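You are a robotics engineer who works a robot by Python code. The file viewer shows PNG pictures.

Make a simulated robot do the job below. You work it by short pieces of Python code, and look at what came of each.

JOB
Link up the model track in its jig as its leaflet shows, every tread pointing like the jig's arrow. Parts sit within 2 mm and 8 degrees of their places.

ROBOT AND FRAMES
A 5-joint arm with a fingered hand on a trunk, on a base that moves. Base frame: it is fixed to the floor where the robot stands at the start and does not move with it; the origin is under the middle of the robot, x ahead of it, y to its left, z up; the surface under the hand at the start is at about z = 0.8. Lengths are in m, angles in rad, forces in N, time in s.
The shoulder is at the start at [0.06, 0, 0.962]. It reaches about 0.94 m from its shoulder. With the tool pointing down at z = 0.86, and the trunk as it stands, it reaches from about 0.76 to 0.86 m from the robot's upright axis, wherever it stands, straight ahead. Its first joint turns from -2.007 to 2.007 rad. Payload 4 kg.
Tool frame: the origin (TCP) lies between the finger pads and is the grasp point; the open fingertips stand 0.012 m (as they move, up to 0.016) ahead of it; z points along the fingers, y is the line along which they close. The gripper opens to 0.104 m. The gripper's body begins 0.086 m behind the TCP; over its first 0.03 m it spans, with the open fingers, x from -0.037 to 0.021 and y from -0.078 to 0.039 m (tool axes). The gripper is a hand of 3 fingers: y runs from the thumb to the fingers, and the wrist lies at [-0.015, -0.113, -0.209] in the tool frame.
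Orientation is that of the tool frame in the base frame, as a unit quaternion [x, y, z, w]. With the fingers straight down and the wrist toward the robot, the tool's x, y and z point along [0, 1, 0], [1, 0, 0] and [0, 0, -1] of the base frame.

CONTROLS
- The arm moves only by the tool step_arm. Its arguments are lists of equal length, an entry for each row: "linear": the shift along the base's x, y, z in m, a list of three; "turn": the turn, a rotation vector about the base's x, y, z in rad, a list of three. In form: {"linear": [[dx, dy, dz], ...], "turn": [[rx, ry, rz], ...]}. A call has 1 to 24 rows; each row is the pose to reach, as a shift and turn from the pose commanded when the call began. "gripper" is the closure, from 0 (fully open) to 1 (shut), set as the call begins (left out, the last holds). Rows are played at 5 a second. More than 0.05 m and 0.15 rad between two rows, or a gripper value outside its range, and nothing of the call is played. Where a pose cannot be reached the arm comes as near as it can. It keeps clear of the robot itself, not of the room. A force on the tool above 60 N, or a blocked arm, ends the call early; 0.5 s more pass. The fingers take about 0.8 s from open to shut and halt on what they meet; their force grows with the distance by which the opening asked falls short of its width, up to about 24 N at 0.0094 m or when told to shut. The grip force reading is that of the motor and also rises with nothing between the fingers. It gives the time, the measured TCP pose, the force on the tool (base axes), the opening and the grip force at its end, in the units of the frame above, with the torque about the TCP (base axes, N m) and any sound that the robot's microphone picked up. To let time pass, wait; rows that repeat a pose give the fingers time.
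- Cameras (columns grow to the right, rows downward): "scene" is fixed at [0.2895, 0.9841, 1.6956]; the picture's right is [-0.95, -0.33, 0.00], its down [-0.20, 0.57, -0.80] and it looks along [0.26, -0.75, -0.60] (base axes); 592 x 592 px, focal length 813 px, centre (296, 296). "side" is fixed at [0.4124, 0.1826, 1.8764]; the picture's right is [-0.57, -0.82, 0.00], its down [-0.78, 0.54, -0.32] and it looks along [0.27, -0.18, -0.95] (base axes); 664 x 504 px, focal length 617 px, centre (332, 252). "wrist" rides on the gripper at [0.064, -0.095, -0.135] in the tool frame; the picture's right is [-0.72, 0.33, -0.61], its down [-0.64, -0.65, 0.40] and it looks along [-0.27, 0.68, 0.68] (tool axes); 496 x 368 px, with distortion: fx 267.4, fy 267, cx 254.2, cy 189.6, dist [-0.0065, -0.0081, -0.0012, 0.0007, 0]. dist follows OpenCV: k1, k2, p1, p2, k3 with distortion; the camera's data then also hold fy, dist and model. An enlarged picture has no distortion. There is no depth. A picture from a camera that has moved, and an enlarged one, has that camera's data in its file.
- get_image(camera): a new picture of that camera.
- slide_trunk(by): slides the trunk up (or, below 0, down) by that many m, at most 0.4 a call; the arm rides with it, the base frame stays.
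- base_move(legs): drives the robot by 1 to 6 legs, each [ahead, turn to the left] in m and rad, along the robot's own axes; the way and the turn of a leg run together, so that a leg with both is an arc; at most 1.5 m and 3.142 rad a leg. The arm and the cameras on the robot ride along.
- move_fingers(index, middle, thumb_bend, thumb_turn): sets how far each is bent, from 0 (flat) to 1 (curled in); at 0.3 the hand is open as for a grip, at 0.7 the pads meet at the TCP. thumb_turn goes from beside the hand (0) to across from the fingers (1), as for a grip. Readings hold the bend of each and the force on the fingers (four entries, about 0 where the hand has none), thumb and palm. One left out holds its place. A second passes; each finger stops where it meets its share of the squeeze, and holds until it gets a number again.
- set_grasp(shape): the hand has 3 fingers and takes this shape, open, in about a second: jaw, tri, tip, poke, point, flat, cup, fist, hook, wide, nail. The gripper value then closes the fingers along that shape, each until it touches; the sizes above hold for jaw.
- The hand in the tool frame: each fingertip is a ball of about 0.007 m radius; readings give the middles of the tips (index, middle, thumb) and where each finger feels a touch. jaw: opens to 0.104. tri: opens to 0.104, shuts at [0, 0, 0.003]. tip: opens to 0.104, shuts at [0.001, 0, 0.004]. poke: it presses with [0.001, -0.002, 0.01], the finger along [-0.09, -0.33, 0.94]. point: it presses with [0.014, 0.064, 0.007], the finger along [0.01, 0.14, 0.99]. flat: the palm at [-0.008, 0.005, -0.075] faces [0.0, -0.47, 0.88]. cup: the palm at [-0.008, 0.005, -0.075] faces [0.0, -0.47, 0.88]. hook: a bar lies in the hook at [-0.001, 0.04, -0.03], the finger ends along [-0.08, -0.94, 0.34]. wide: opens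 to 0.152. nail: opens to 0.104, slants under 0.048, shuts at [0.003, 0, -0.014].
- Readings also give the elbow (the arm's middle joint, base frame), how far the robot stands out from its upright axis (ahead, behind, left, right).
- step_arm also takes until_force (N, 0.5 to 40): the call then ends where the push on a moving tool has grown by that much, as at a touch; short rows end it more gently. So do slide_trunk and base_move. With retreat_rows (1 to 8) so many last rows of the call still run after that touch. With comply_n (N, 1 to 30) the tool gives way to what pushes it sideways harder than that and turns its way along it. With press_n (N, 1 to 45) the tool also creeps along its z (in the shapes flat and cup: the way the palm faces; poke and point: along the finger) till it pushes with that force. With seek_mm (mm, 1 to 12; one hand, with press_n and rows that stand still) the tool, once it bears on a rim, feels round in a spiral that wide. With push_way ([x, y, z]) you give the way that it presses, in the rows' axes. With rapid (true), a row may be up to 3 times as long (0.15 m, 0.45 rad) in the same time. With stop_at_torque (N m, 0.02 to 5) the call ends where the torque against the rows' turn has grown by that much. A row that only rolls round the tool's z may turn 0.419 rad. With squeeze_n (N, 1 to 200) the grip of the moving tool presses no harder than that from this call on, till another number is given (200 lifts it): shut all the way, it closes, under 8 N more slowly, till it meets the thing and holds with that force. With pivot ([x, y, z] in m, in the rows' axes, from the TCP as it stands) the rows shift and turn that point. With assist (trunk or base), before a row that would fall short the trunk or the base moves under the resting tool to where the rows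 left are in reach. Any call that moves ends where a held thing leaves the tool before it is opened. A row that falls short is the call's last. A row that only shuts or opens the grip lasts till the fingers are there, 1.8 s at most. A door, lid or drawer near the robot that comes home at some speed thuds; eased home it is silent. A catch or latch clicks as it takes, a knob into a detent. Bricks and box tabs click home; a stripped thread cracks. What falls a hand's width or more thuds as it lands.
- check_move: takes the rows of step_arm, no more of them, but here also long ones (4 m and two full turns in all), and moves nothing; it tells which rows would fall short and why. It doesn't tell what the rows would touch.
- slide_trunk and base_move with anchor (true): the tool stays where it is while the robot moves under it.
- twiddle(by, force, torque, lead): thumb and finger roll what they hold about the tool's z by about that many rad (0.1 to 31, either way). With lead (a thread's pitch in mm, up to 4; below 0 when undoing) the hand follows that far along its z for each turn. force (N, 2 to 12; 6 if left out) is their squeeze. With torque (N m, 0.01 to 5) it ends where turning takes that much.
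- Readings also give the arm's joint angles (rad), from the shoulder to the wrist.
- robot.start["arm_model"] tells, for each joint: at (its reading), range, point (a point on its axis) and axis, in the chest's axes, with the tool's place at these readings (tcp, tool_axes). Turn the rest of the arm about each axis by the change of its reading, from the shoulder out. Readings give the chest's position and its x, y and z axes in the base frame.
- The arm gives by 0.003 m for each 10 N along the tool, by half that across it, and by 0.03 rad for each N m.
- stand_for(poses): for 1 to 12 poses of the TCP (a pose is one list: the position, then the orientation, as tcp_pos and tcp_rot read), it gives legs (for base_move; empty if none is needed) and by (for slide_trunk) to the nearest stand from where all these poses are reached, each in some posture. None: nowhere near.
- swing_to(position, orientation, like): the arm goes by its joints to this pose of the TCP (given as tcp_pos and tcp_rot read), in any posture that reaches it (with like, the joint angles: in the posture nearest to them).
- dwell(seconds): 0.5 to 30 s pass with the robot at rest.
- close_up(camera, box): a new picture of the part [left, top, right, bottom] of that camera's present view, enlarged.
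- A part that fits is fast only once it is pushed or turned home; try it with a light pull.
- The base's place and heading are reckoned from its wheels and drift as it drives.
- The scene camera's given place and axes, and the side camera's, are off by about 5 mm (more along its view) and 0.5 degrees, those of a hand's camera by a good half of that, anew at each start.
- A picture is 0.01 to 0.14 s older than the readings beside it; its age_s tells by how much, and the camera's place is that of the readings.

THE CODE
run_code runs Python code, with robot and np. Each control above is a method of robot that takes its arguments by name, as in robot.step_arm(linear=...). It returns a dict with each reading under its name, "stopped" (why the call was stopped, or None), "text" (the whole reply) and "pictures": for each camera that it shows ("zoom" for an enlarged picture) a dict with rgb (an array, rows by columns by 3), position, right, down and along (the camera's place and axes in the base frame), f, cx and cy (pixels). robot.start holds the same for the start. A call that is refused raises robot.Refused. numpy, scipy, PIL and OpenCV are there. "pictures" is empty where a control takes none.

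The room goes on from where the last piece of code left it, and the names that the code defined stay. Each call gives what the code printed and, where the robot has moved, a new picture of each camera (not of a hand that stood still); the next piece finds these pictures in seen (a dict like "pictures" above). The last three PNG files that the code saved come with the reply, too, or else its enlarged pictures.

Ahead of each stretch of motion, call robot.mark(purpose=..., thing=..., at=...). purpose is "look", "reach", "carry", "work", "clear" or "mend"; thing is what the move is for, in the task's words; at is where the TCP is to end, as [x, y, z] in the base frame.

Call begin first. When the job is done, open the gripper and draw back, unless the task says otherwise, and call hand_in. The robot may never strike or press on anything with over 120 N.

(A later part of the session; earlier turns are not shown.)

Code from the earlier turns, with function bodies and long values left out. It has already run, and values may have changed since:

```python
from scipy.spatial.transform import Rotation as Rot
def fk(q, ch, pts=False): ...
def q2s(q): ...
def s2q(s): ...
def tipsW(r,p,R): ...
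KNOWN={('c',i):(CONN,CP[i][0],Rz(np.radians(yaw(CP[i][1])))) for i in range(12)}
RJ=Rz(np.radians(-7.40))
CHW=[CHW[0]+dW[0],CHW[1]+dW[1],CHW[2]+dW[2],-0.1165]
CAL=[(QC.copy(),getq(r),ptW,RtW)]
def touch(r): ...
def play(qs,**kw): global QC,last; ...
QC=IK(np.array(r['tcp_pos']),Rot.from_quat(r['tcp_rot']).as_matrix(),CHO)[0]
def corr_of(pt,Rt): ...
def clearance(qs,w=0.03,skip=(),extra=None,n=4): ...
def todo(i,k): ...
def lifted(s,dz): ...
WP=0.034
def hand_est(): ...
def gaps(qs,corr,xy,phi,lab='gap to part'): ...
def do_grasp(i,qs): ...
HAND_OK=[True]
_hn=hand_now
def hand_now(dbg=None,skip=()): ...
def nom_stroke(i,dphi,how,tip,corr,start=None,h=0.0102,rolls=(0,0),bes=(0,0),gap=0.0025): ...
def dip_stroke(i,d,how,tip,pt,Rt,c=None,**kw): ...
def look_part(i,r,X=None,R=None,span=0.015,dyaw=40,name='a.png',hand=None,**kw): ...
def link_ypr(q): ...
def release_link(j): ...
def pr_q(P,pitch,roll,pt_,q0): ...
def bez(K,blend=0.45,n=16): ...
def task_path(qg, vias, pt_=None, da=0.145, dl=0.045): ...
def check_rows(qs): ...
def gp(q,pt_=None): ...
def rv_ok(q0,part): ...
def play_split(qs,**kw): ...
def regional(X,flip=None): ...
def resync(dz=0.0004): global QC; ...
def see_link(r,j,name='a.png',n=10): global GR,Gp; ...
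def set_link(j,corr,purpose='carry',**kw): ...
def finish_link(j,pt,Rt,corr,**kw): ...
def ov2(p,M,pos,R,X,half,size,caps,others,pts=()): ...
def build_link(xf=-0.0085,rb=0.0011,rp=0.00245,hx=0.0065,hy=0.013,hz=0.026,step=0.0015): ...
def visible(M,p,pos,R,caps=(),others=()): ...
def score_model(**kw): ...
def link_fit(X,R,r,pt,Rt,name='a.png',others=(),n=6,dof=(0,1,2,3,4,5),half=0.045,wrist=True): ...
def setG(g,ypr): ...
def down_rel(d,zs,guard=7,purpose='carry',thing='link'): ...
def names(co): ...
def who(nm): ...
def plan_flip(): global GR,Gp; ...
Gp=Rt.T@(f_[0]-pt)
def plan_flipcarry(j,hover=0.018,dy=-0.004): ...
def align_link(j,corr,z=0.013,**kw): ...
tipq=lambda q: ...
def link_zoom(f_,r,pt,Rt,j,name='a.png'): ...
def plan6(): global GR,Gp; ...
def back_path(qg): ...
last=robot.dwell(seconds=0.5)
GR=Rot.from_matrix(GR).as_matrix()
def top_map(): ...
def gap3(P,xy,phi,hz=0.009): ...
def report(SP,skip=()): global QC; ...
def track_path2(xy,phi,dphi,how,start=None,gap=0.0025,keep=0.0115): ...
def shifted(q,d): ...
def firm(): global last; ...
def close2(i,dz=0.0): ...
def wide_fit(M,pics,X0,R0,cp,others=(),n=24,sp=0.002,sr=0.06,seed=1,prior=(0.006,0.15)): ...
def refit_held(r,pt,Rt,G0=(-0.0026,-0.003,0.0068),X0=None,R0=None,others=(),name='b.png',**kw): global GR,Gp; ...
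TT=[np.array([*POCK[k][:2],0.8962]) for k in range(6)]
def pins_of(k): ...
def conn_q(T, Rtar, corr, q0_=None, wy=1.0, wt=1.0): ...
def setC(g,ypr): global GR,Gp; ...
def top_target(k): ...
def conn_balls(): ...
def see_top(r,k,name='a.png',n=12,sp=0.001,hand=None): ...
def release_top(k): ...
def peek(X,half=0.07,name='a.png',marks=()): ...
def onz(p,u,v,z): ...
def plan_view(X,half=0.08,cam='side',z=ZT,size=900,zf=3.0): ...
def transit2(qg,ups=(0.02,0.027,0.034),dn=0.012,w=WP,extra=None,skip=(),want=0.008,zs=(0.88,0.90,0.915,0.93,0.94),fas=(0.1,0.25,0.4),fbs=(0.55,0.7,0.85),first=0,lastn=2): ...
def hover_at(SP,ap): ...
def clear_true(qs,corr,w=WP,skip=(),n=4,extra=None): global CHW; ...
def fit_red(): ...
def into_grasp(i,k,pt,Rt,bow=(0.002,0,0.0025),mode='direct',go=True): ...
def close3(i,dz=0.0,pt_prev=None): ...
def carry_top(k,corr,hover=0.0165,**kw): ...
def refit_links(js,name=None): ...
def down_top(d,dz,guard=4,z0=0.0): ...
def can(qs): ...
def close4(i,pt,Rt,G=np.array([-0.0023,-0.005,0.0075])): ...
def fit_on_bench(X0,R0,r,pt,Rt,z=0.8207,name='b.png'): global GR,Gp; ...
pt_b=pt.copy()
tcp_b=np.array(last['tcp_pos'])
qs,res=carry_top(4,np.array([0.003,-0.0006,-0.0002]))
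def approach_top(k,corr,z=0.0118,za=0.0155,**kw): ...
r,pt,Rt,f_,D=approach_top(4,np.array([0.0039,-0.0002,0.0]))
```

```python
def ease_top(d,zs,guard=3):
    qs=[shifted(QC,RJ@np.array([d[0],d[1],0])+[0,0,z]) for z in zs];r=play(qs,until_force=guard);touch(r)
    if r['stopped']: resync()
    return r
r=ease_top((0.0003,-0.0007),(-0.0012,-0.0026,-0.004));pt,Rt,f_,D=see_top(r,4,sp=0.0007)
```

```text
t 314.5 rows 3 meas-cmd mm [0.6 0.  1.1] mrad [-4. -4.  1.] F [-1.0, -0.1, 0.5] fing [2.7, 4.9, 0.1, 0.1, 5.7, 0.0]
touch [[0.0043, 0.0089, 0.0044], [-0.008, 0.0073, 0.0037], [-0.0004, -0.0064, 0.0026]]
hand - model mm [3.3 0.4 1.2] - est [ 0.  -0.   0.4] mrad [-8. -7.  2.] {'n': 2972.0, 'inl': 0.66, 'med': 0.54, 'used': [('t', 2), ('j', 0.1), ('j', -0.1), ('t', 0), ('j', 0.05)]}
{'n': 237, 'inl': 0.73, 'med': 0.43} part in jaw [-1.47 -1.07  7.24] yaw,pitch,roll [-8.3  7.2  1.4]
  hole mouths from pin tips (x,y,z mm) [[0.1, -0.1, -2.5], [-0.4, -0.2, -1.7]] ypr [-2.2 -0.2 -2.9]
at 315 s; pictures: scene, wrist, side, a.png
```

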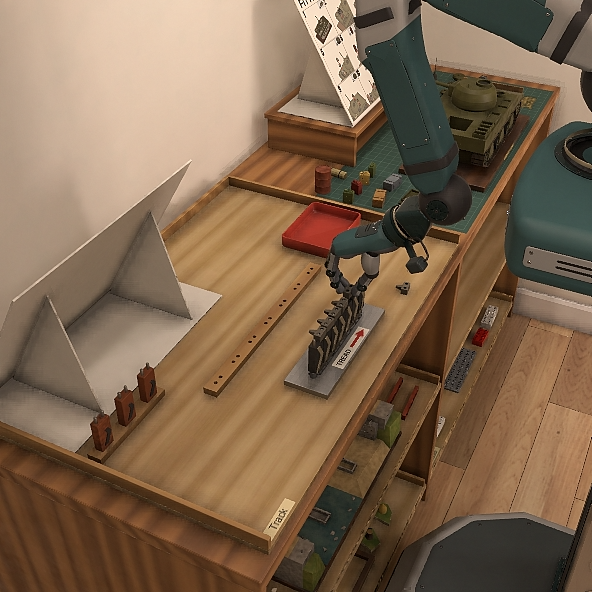

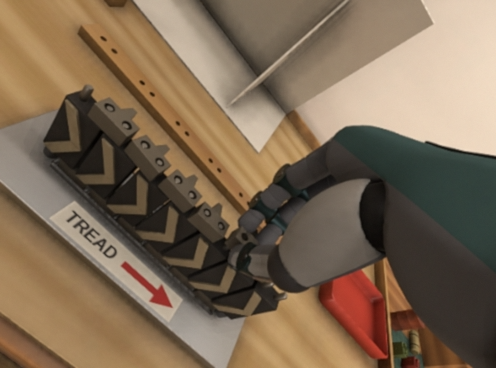

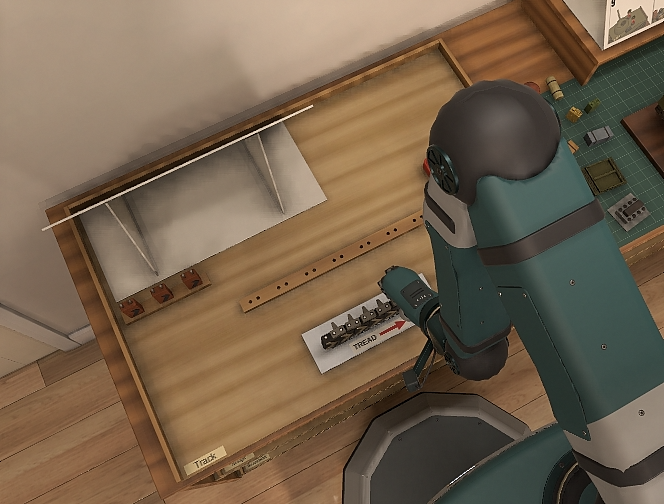

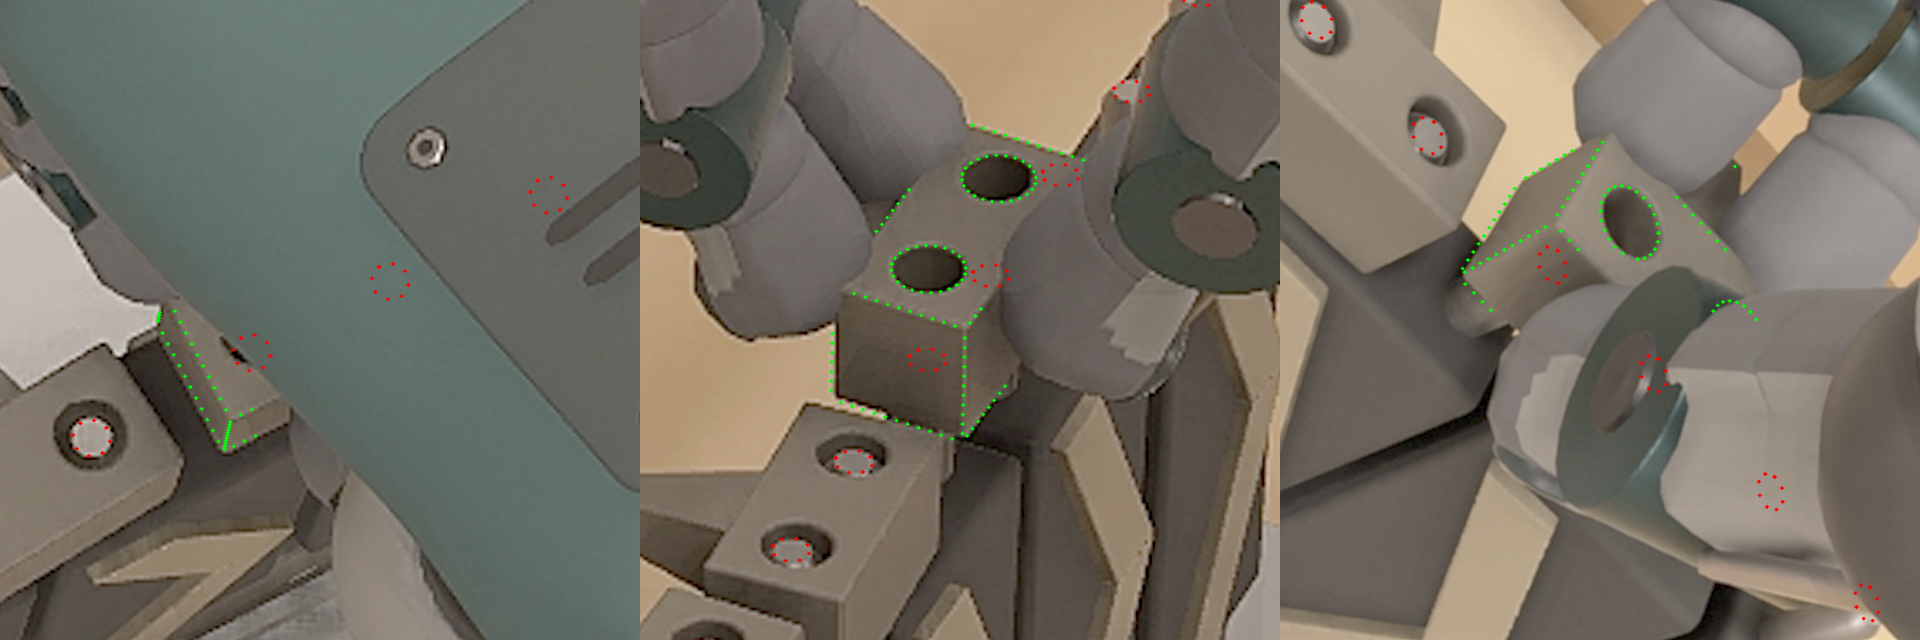

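```python
r=ease_top((0.0001,-0.0001),(-0.0025,-0.005,-0.0074),guard=4);pt,Rt,f_,D=see_top(r,4,name='b.png',sp=0.0007)
if D[:,2].max()<-7.5: r,pt,Rt=release_top(4)
```

```text
t 315.7 rows 3 meas-cmd mm [ 1.2 -0.2  0.5] mrad [-6. -5.  1.] F [0.4, 0.0, 0.2] fing [2.6, 5.3, 0.0, 0.1, 5.7, 0.1]
touch [[0.004, 0.0086, 0.0024], [-0.0095, 0.0073, 0.0051], [0.0004, -0.0055, 0.0024]]
hand - model mm [ 3.3 -0.1  0.3] - est [-0.4 -0.2  0.1] mrad [-9. -9.  1.] {'n': 2928.0, 'inl': 0.63, 'med': 0.58, 'used': [('t', 2), ('j', 0.1), ('j', -0.1), ('t', 0), ('j', 0.05)]}
{'n': 208, 'inl': 0.88, 'med': 0.33} part in jaw [-1.69 -0.92  6.89] yaw,pitch,roll [-10.4   5.6   0.9]
  hole mouths from pin tips (x,y,z mm) [[0.8, -0.9, -10.4], [-0.3, -0.9, -9.6]] ypr [-4.3 -1.9 -3.2]
t 317.1 rows 1 meas-cmd mm [1.1 0.  0.8] mrad [-6. -5.  1.] F [0.8, -0.5, 0.6] fing [0.1, 0.0, 0.0, 0.0, 0.1, 0.1]
hand - model mm [ 3.3 -0.1  0.6] - est [-0.5 -0.3  0. ] mrad [-10.  -9.   1.] {'n': 2970.0, 'inl': 0.6, 'med': 0.6, 'used': [('t', 2), ('j', 0.1), ('j', -0.1), ('t', 0), ('j', 0.05)]}
{'n': 420, 'inl': 0.84, 'med': 0.32} off target (jig axes) mm [ 0.25 -0.21 -0.5 ] ypr [-0.6 -0.6 -0.1]
at 317 s; pictures: scene, wrist, side, b.png, a.png
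```

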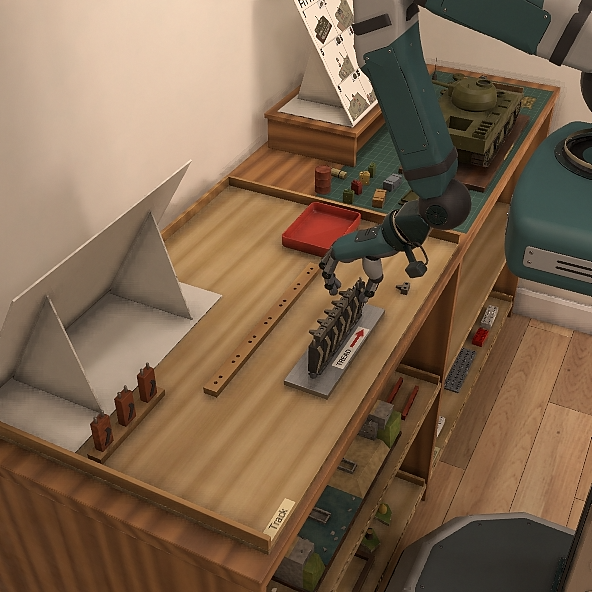

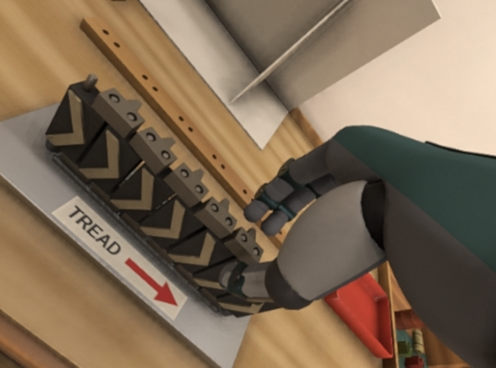

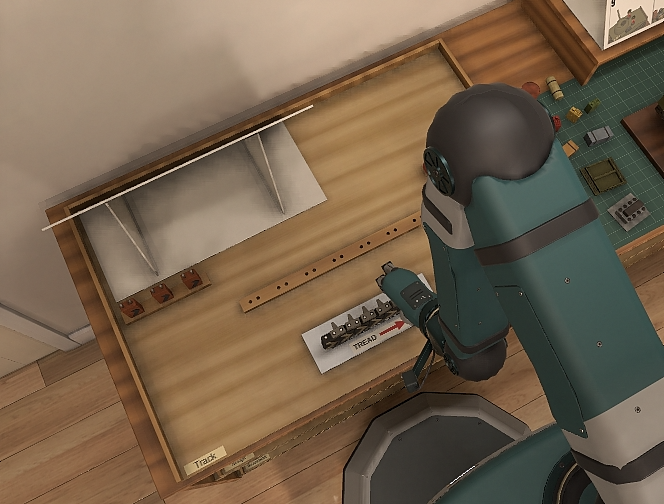

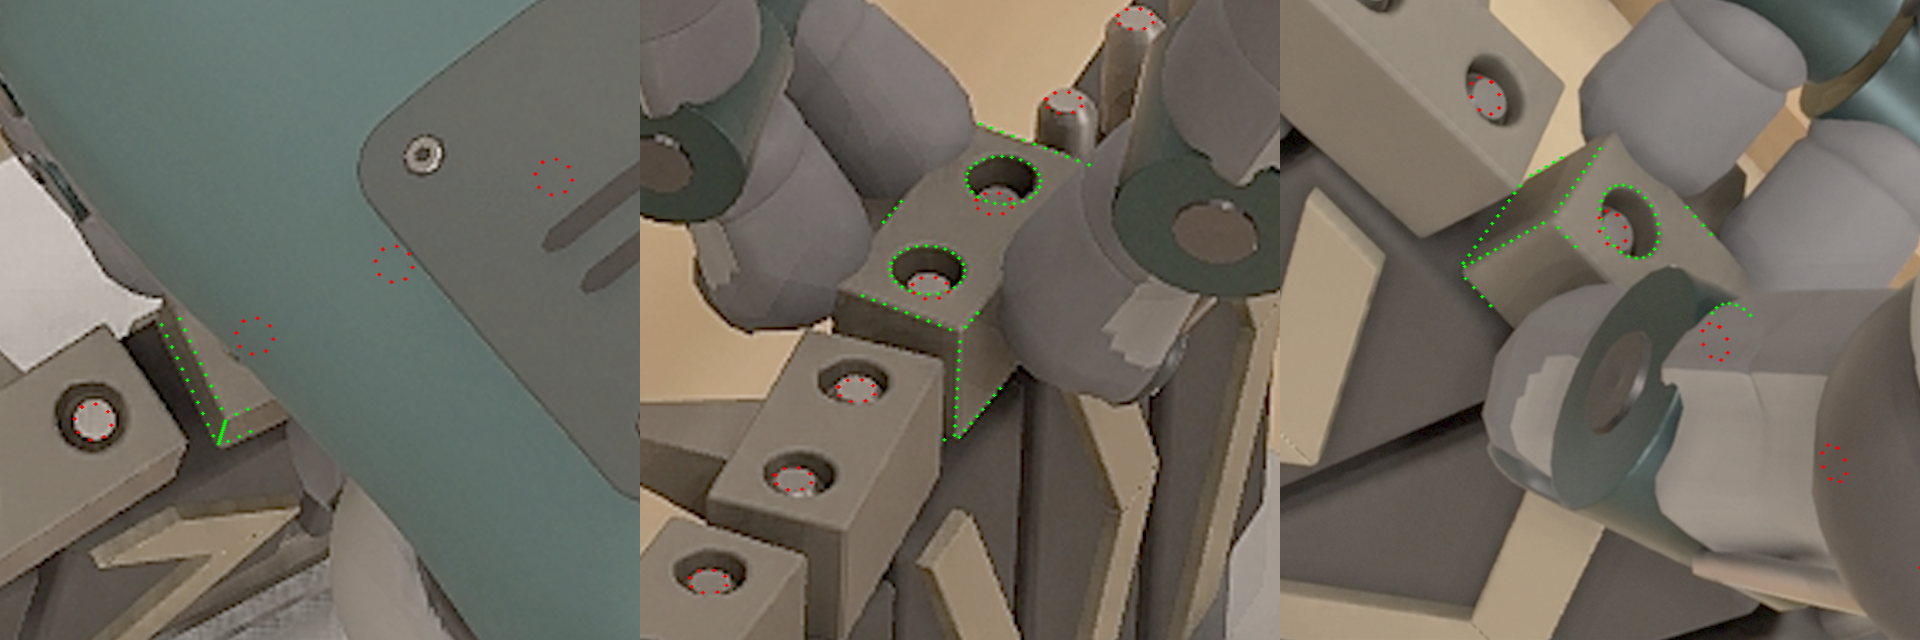

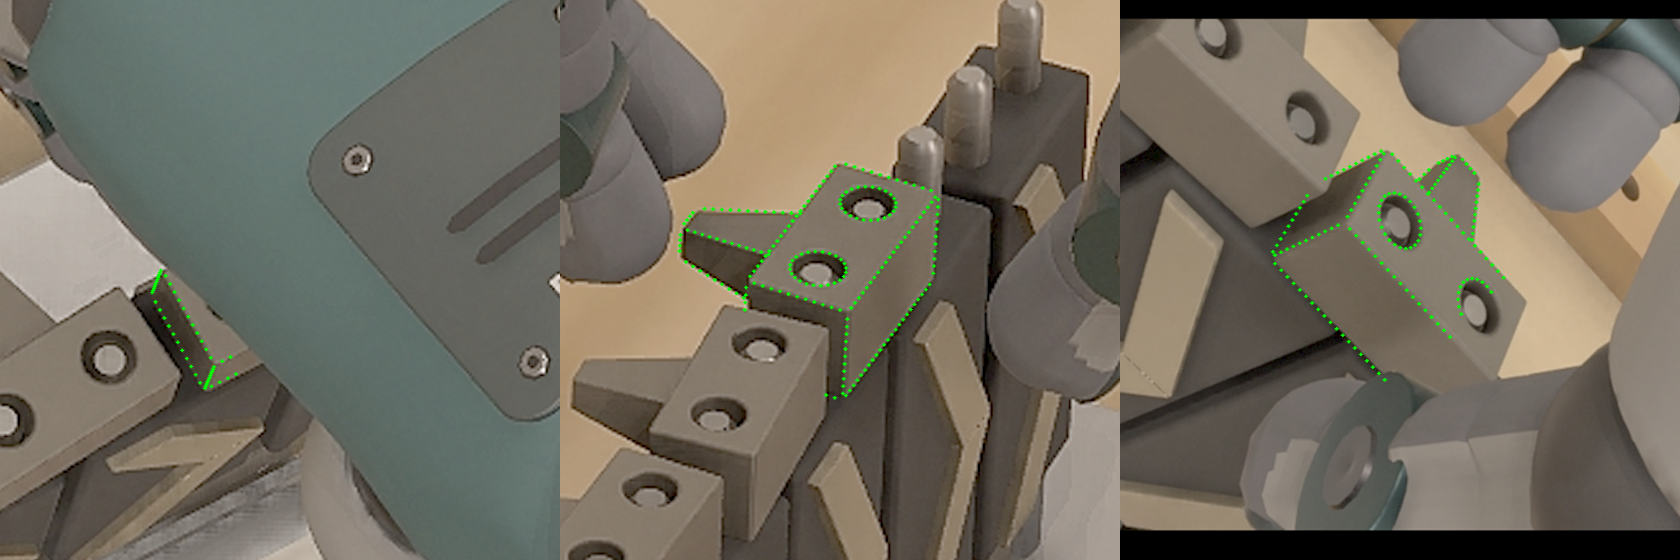

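```python
c2=regional(KNOWN[('c',2)][1],flip=False)[:3];print(c2*1000);d2=np.degrees(todo(2,5))
SP=nom_stroke(2,np.radians(d2),'front','t',c2,h=0.0105);report(SP);print(SP['W'][::35].round(3).tolist())
qh=s2q(lifted(q2s(SP['qs'][0]),0.014));ap=transit2(qh);res=clearance(ap,WP,n=6);g_=gaps(ap[-4:]+SP['qs'][:1],c2,SP['X'],SP['phi0'])
print([gp(q).round(3).tolist() for q in ap],qh.round(2),max(q[2] for q in ap))
t_=can(ap+SP['qs'])
if res[0][1][0]>0.002 and 'every row' in t_: r,pt,Rt=hover_at(SP,ap)
```

```text
[ 2.8339  0.1319 -0.09  ]
left to turn -29.8
len 23.8 turn -29.9 +- 1.5 ends [ 0.5046 -0.2007] ball in part [-13.    9.9] +- [0. 1.]
   i [9.3, 9.0, 9.2, 9.8, 10.6, 11.5, 12.8, 14.5]
   m [14.1, 14.8, 14.4, 12.6, 11.4, 10.5, 10.3, 10.6]
   turn [-1, -5, -9, -13, -18, -22, -26, -30]
clearance [('table', 2.1, 4), ('jig', 57.6, 4), (('L', 6), 78.7, 4), (('L', 5), 80.8, 4), (('t', 4), 85.7, 4)] of 4
[[0.475, -0.188], [0.481, -0.187], [0.487, -0.186], [0.493, -0.185], [0.498, -0.186]]
transit (0.02, 0.915, 0.1, 0.55) mid clearance 9.4 rows 9
clearance [(('t', 4), 0.6, 1), (('t', 3), 3.6, 1), (('c', 2), 6.3, 9), (('L', 4), 7.5, 1), (('L', 5), 9.7, 1), (('L', 6), 11.2, 3)] of 9
gap to part {'t': np.float64(2.3), 'i': np.float64(8.1), 'm': np.float64(12.8)}
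[[0.553, -0.048, 0.916], [0.549, -0.075, 0.918], [0.54, -0.109, 0.917], [0.527, -0.142, 0.908], [0.513, -0.171, 0.884], [0.502, -0.19, 0.866], [0.494, -0.201, 0.855], [0.491, -0.205, 0.845], [0.491, -0.205, 0.838]] [ 0.52  1.28  2.3  -1.08 -0.  ] 2.4959162876435528
every row is in reach
fingertips at the last pose, as now bent (base frame): [[0.542, -0.209, 0.82], [0.532, -0.223, 0.821], [0.498, -0.186, 0.821]]
at 317 s; pictures: scene, wrist, side
```

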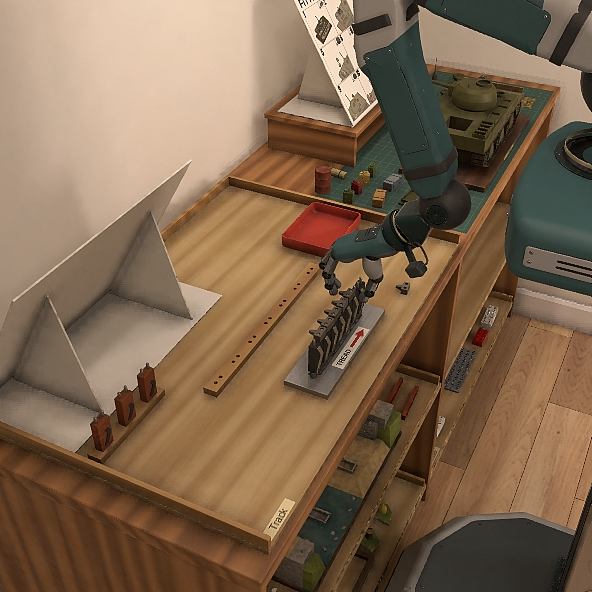

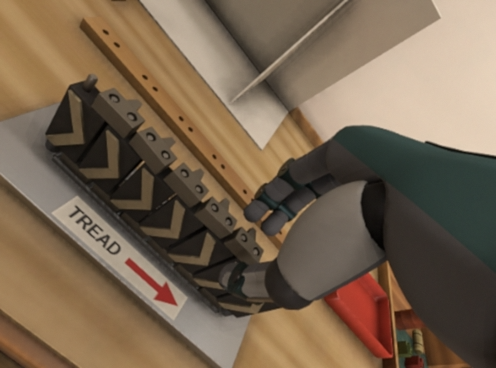

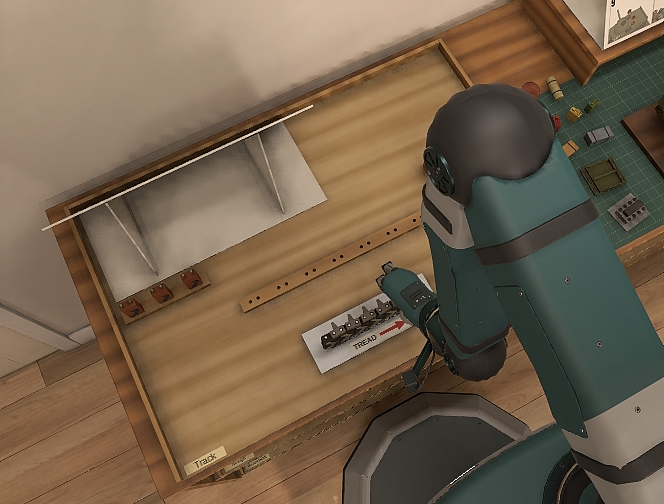

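```python
print(clear_true(ap,np.array([0.0033,0,0.0005])))
```

```text
clearance [(('t', 4), 2.6, 1), (('t', 3), 4.8, 1), (('c', 2), 8.1, 9), (('L', 5), 8.3, 1)] of 9
[(('t', 4), (np.float64(0.002633215279403635), 1)), (('t', 3), (np.float64(0.00483564851561564), 1)), (('c', 2), (np.float64(0.008104555753415387), 9)), (('L', 5), (np.float64(0.008270092803126046), 1))]
at 317 s; pictures: none, as the robot has not moved
```

```python
print([ (np.round(fk(q,CHW)[0],4)).tolist() for q in [QC]+list(ap)])
r,pt,Rt=hover_at(SP,ap)
touch(r)
print(todo(2,5))
```

```text
[[0.5531, -0.0454, 0.9035], [0.553, -0.046, 0.9191], [0.5488, -0.073, 0.9219], [0.5401, -0.1074, 0.9201], [0.5278, -0.1405, 0.9117], [0.5136, -0.1695, 0.8878], [0.5025, -0.188, 0.8696], [0.495, -0.1994, 0.8581], [0.4919, -0.2036, 0.8488], [0.4919, -0.2036, 0.8417]]
t 319.3 rows 9 meas-cmd mm [ 0.6 -0.9 -0.5] mrad [ 3. -1. -4.] F [0.7, -0.2, -0.8] fing [0.1, 0.0, 0.1, 0.0, 0.0, 0.0]
hand - model mm [ 3.4 -0.9 -1.4] - est [ 0.6 -1.  -1.4] mrad [ 4.  4. -2.] {'n': 360.0, 'inl': 0.68, 'med': 0.38, 'used': [('L', 6), ('j', -0.1)]}
fixed {'n': 360, 'inl': 0.85, 'med': 0.28} -1.4 wrist {'n': 193, 'inl': 0.79, 'med': 0.53} -1.2 diff [-0.4 -0.6  0. ] plan
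conn 2 [ 0.4904 -0.1985  0.8201] yaw -1.4 {'n': 522, 'inl': 0.71, 'med': 0.45} | off guess [0. 0.] -0.1 corr [ 3.4 -0.9 -1.4]
tips in part {'t': [-14.9, 8.9, 23.3], 'i': [28.5, -14.7, 21.9], 'm': [18.3, -29.3, 22.2]}
tip corr [ 3.4 -0.9 -1.2]
left to turn -29.7
-0.5184576741742934
at 319 s; pictures: scene, wrist, side, a.png
```

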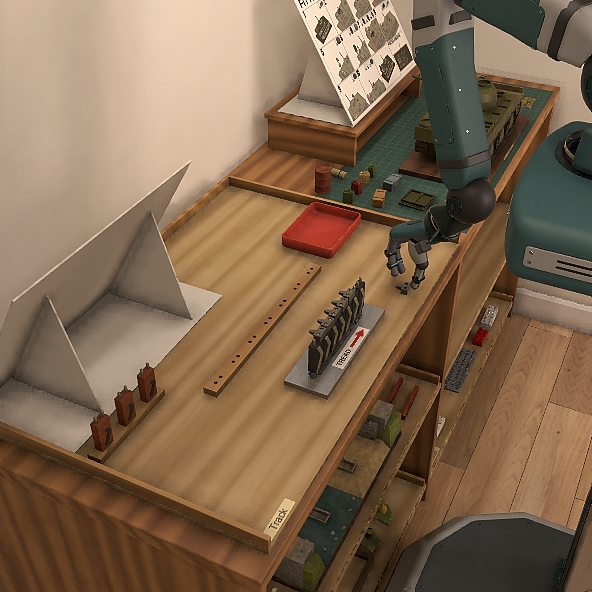

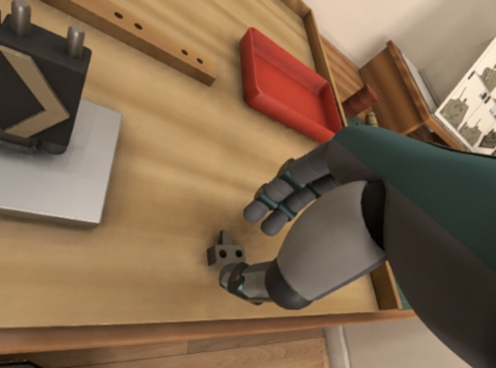

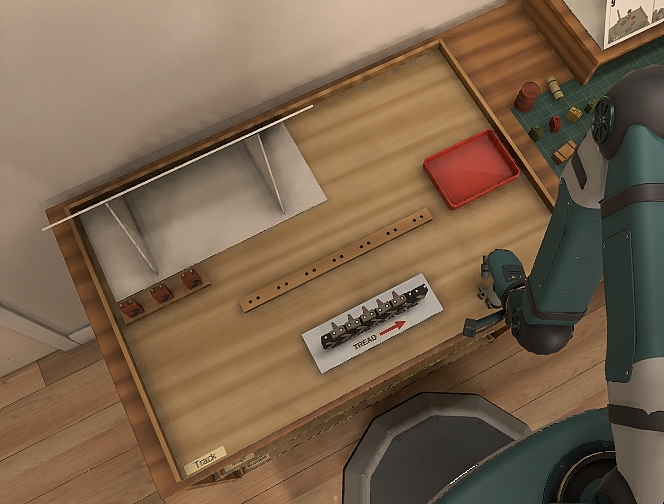

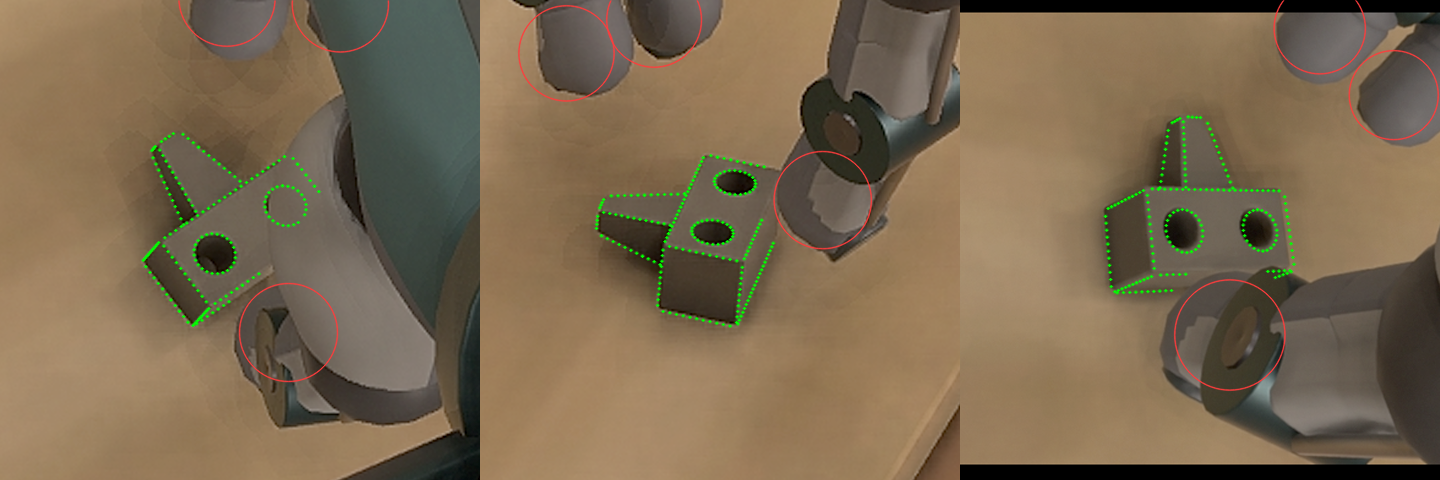

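```python
print(regional(pt))
cst=np.array([0.0032,-0.0006,-0.0007])
r,pt,Rt=dip_stroke(2,-29,'front','t',pt,Rt,c=cst,h=0.0105)[:3]
todo(2,5)
```

```text
[ 0.0033 -0.0006 -0.001   0.0023 -0.0004 -0.0025  0.0013 -0.0005  0.0036 -0.      0.0032 -0.0004]
len 23.2 turn -29.0 +- 1.5 ends [ 0.5042 -0.2006] ball in part [-13.    9.9] +- [0. 1.]
clearance [('table', 2.7, 6), ('jig', 57.2, 6), (('L', 6), 79.3, 6), (('L', 5), 81.9, 6)] of 6
t 321.0 rows 6 meas-cmd mm [ 0.7  1.2 -0.3] mrad [ 3.  4. -4.] F [0.4, 0.2, 0.3] fing [0.0, 0.1, 0.0, 0.0, 0.0, 0.1]
hand - model mm [-2.4  0.2  4.7] - est [-5.2 -0.5  5.5] mrad [  7. -27.  -3.] {'n': 460.0, 'inl': 0.78, 'med': 0.18, 'used': [('L', 6), ('j', -0.1), ('p', 5)]}
fixed {'n': 217, 'inl': 0.87, 'med': 0.31} -29.7 wrist {'n': 78, 'inl': 0.77, 'med': 0.34} -30.9 diff [ 0.9 -0.1  0. ] plan
conn 2 [ 0.5027 -0.1993  0.8201] yaw -29.7 {'n': 301, 'inl': 0.85, 'med': 0.32} | off guess [-1.5  1.2] 0.6 corr [-2.4  0.2  4.7]
tips in part {'t': [-16.3, 7.8, 15.5], 'i': [33.1, 10.0, 15.3], 'm': [32.0, -7.7, 15.2]}
turned -28.3 of -29.0 tip off plan [-5.5  0.9  5. ]
left to turn -0.3
at 321 s; pictures: scene, wrist, side, a.png
```

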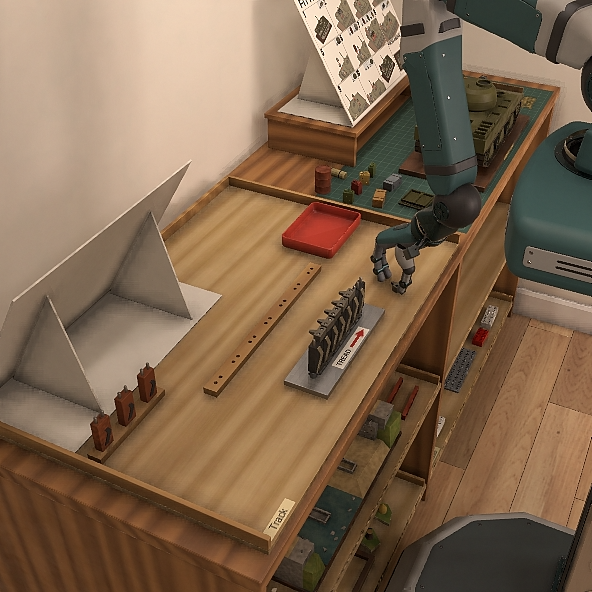

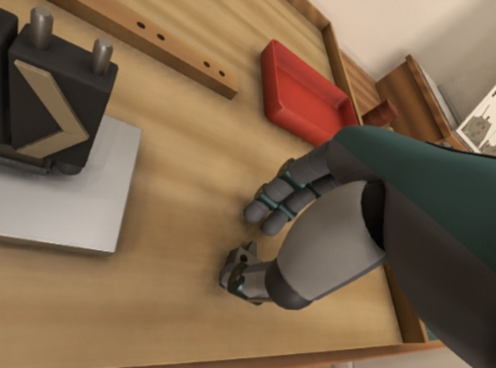

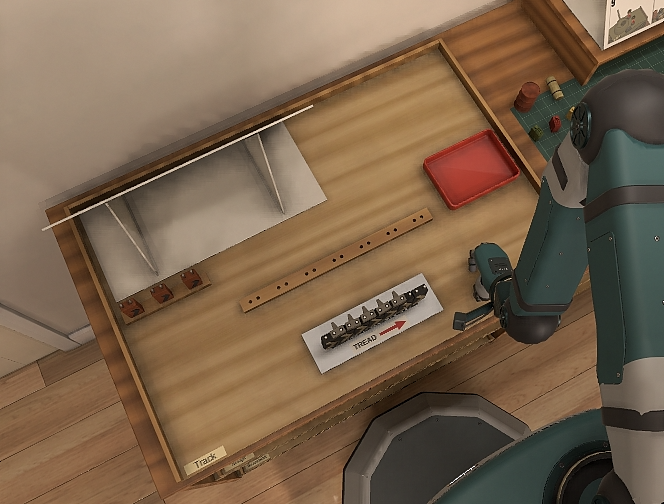

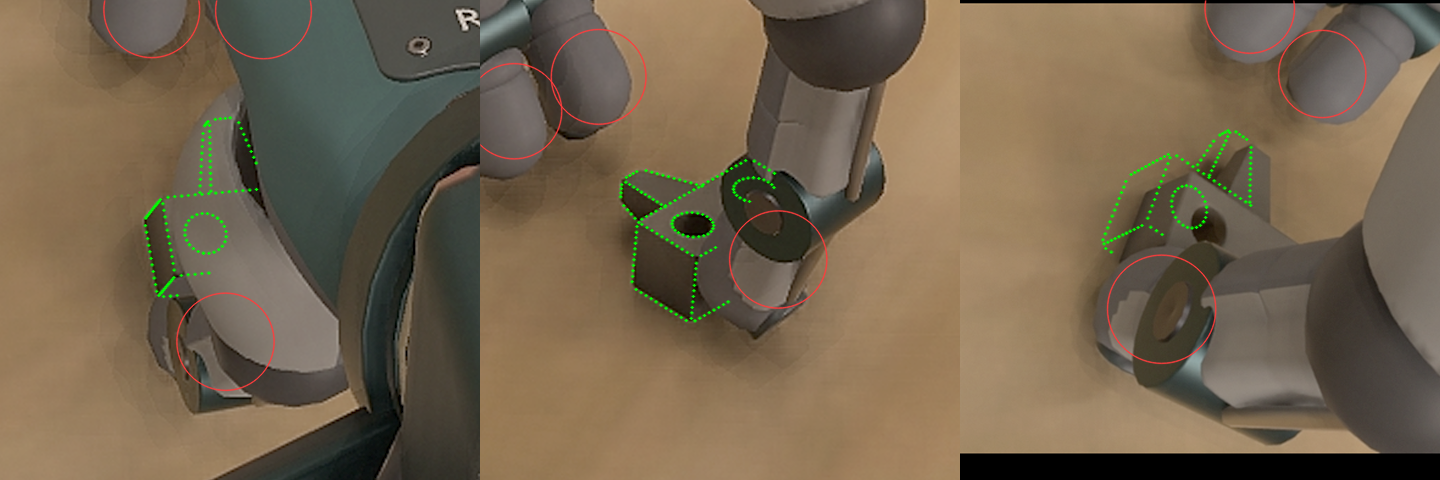

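```python
CAL.pop()
pm_,Rm_=fk(QC,CHW)
pe_,Re_=hand_est();print('est-model',((pe_-pm_)*1000).round(1),(Rot.from_matrix(Re_@Rm_.T).as_rotvec()*1000).round(0))
HAND_OK[0]=False
pt,Rt,X2,ph2=look_part(2,r,span=0.004,dyaw=8,hand=(pe_,Re_))
print(corr_of(pt,Rt)*1000)
```

```text
est-model [ 2.8  0.8 -0.7] [ 3.  5. -3.]
fixed {'n': 140, 'inl': 0.97, 'med': 0.25} -29.3 wrist {'n': 93, 'inl': 0.98, 'med': 0.22} -29.1 diff [-0.8 -1.4  0. ] plan
conn 2 [ 0.5027 -0.1993  0.8201] yaw -29.1 {'n': 250, 'inl': 0.96, 'med': 0.25} | off guess [-0. -0.] 0.6 corr [ 2.  -0.7 -0.7]
tips in part {'t': [-12.0, 9.2, 10.6], 'i': [37.4, 10.9, 9.1], 'm': [36.1, -6.8, 9.4]}
[ 1.972  -0.6639 -0.7438]
at 321 s; pictures: a.png
```

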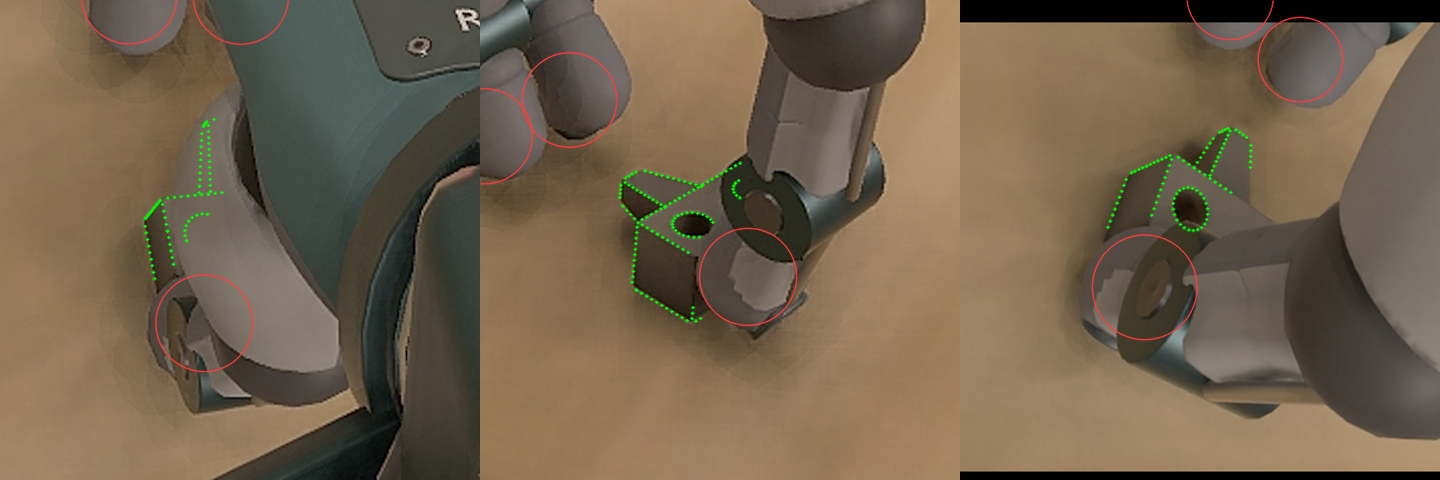

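```python
def hand_now(dbg=None,skip=()):
    n0=len(CAL);pe,Re=hand_est();o=_hn(dbg,skip);HAND_OK[0]=len(CAL)>n0
    if np.linalg.norm(o[0]-pe)>0.0035 or np.linalg.norm(Rot.from_matrix(o[1]@Re.T).as_rotvec())>0.016:
        if HAND_OK[0]: CAL.pop()
        HAND_OK[0]=False;print('  rejected; using estimate');return pe,Re
    return o
refit_links((5,6))
todo(2,5)
qs_g=into_grasp(2,5,pt,Rt,bow=(0,0,0),go=False)
print([fk(q,CHW)[0].round(4).tolist() for q in [QC]+qs_g])
```

```text
5 {'n': 521, 'inl': 0.96, 'med': 0.17} moved [-0.3  0.1  0. ] off target (jig axes) mm [0.1  0.16 0.  ] ypr [ 1.2  0.  -0.2]
6 {'n': 620, 'inl': 0.95, 'med': 0.19} moved [-0.   0.3  0. ] off target (jig axes) mm [0.07 0.14 0.  ] ypr [ 1.  -0.  -0.8]
left to turn -0.9
tilt -3.0 for -2.8 mismatch -0.6 corr [ 2.5 -0.5 -0.7]
gap to part {'t': np.float64(4.0), 'i': np.float64(5.9), 'm': np.float64(6.1)}
clearance [('table', 1.3, 2), ('jig', 57.8, 1), (('L', 6), 77.3, 2), (('L', 5), 81.4, 1)] of 2
[[0.5151, -0.1991, 0.8283], [0.5099, -0.1989, 0.8281], [0.5059, -0.1988, 0.828]]
at 321 s; pictures: 1841_zoom.png, 1842_zoom.png, 1843_zoom.png
```

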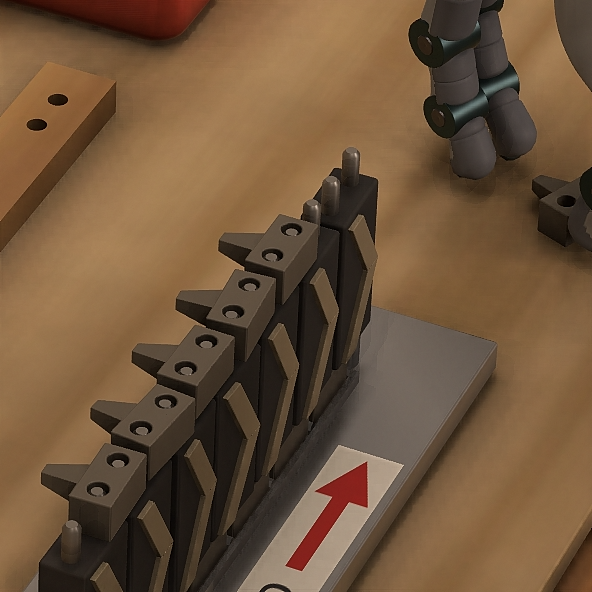

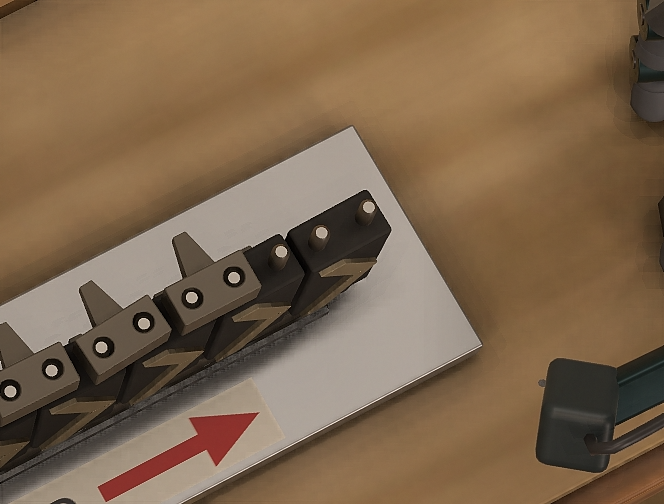

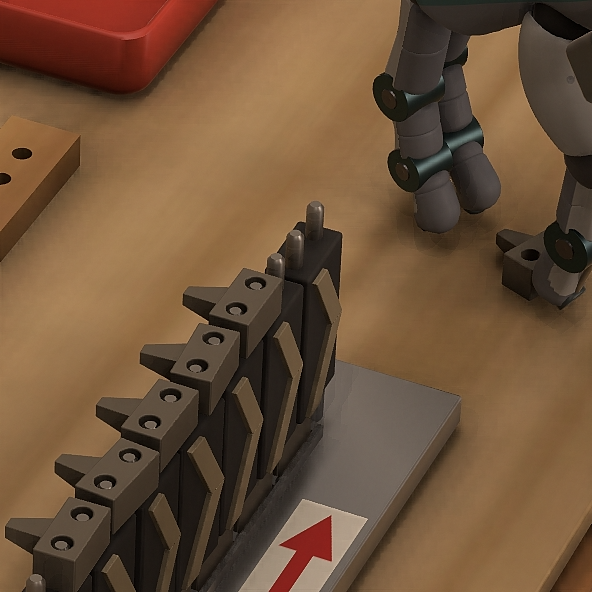

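```python
r,pt,Rt=do_grasp(2,qs_g)
print((Rt.T@(KNOWN[('c',2)][1]-pt)*1000).round(1))
```

```text
t 321.7 rows 2 meas-cmd mm [ 1.3 -0.4  0.6] mrad [ 1. -0. -6.] F [-0.5, 0.1, 0.6] fing [0.0, 0.0, 0.0, 0.0, 0.1, 0.0]
hand - model mm [ 3.3 -0.7 -0.2] - est [-0.9  0.  -0.3] mrad [-2.  0. -1.] {'n': 757.0, 'inl': 0.86, 'med': 0.26, 'used': [('L', 6), ('j', -0.1), ('p', 5)]}
fixed {'n': 289, 'inl': 0.94, 'med': 0.3} -29.9 wrist {'n': 147, 'inl': 0.92, 'med': 0.24} -29.7 diff [-0.4  0.1  0. ] plan
conn 2 [ 0.503  -0.1994  0.8201] yaw -29.8 {'n': 439, 'inl': 0.86, 'med': 0.37} | off guess [ 0.4 -0.1] -0.7 corr [ 3.3 -0.7 -0.2]
tips in part {'t': [-19.5, 3.5, 10.7], 'i': [29.6, 9.1, 9.2], 'm': [29.7, -8.7, 10.5]}
part in jaw [-2.59 -5.44  7.86] yaw,pitch,roll [-0.   0.   0.2]
[-2.6 -5.4  7.9]
at 322 s; pictures: scene, wrist, side, a.png
```

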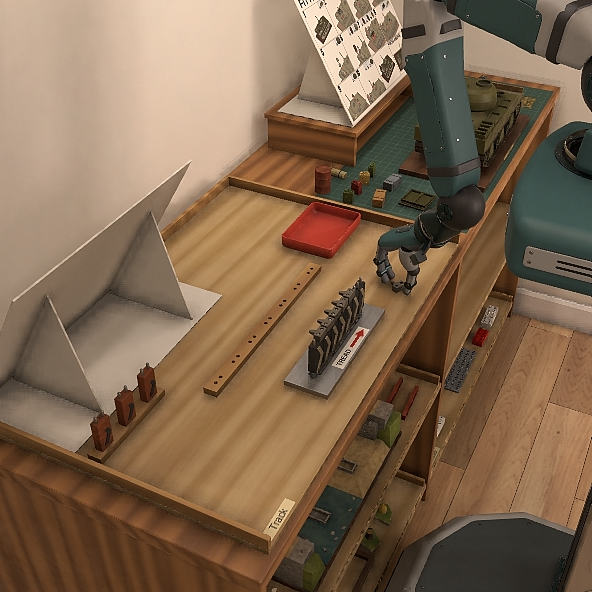

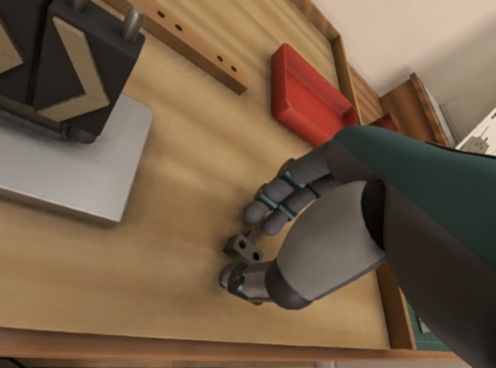

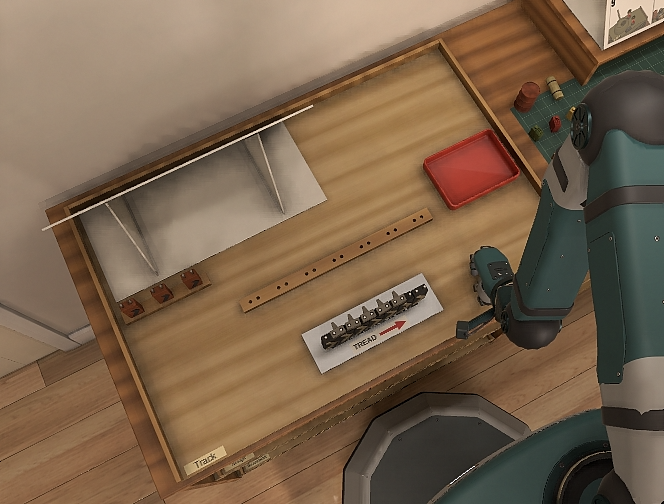

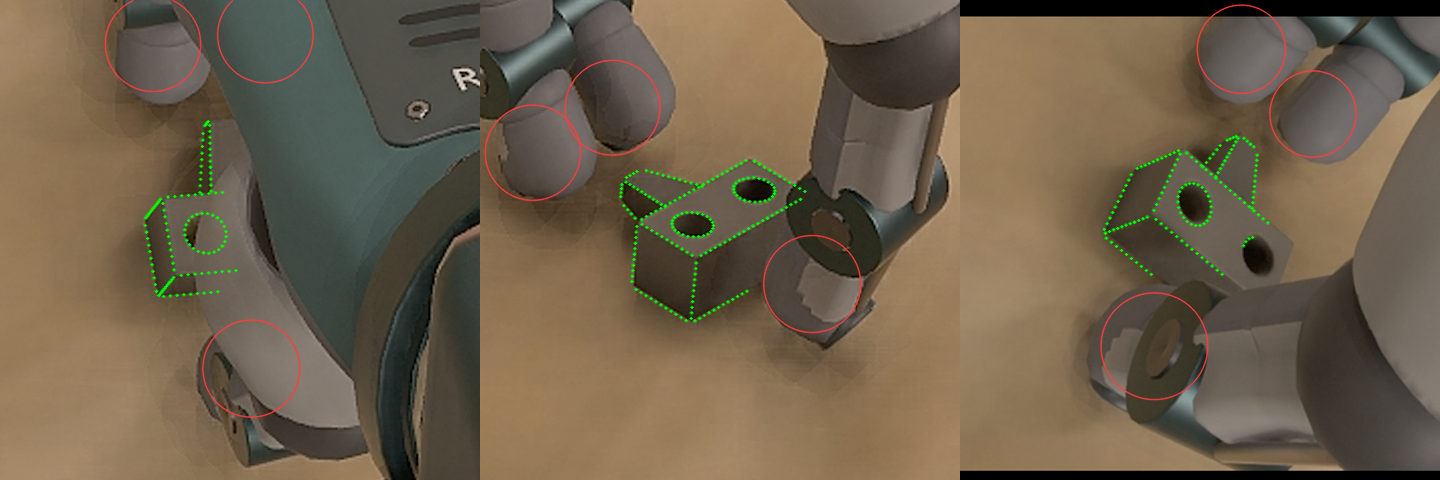

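```python
r,pt,Rt,f_=close4(2,pt,Rt)
print(Gp*1000,Rot.from_matrix(GR).as_euler('ZYX',degrees=True).round(1))
```

```text
shift [-0.3 -0.2 -0.3]
t 323.4 rows 3 meas-cmd mm [ 1.6 -0.3  0.5] mrad [ 1. -0. -5.] F [-0.3, 0.0, 0.3] fing [3.2, 2.1, 0.0, 0.0, 4.7, 0.0]
touch [[0.004, 0.005, 0.005], [-0.0088, 0.0051, 0.0058], [-0.0009, -0.0104, 0.004]]
0.0055 7.9
grip 6.9 [5.1, 2.8, 0.0, 0.1, 7.1, 0.1] [[0.0048, 0.0043, 0.0036], [-0.0097, 0.0041, 0.0043], [-0.0001, -0.0086, 0.0039]]
hand - model mm [ 3.6 -0.8 -0.3] - est [ 0.1 -0.1 -0.1] mrad [-1.  1. -1.] {'n': 752.0, 'inl': 0.88, 'med': 0.25, 'used': [('L', 6), ('j', -0.1), ('p', 5)]}
{'n': 211, 'inl': 0.82, 'med': 0.42} part in jaw [-2.03 -5.46  6.24] yaw,pitch,roll [-1.9  6.  -1.6]
[ 0.5033 -0.1991  0.8212]
[-2.0282 -5.462   6.239 ] [  91.6   -6.1 -178.6]
at 324 s; pictures: scene, wrist, side, b.png
```

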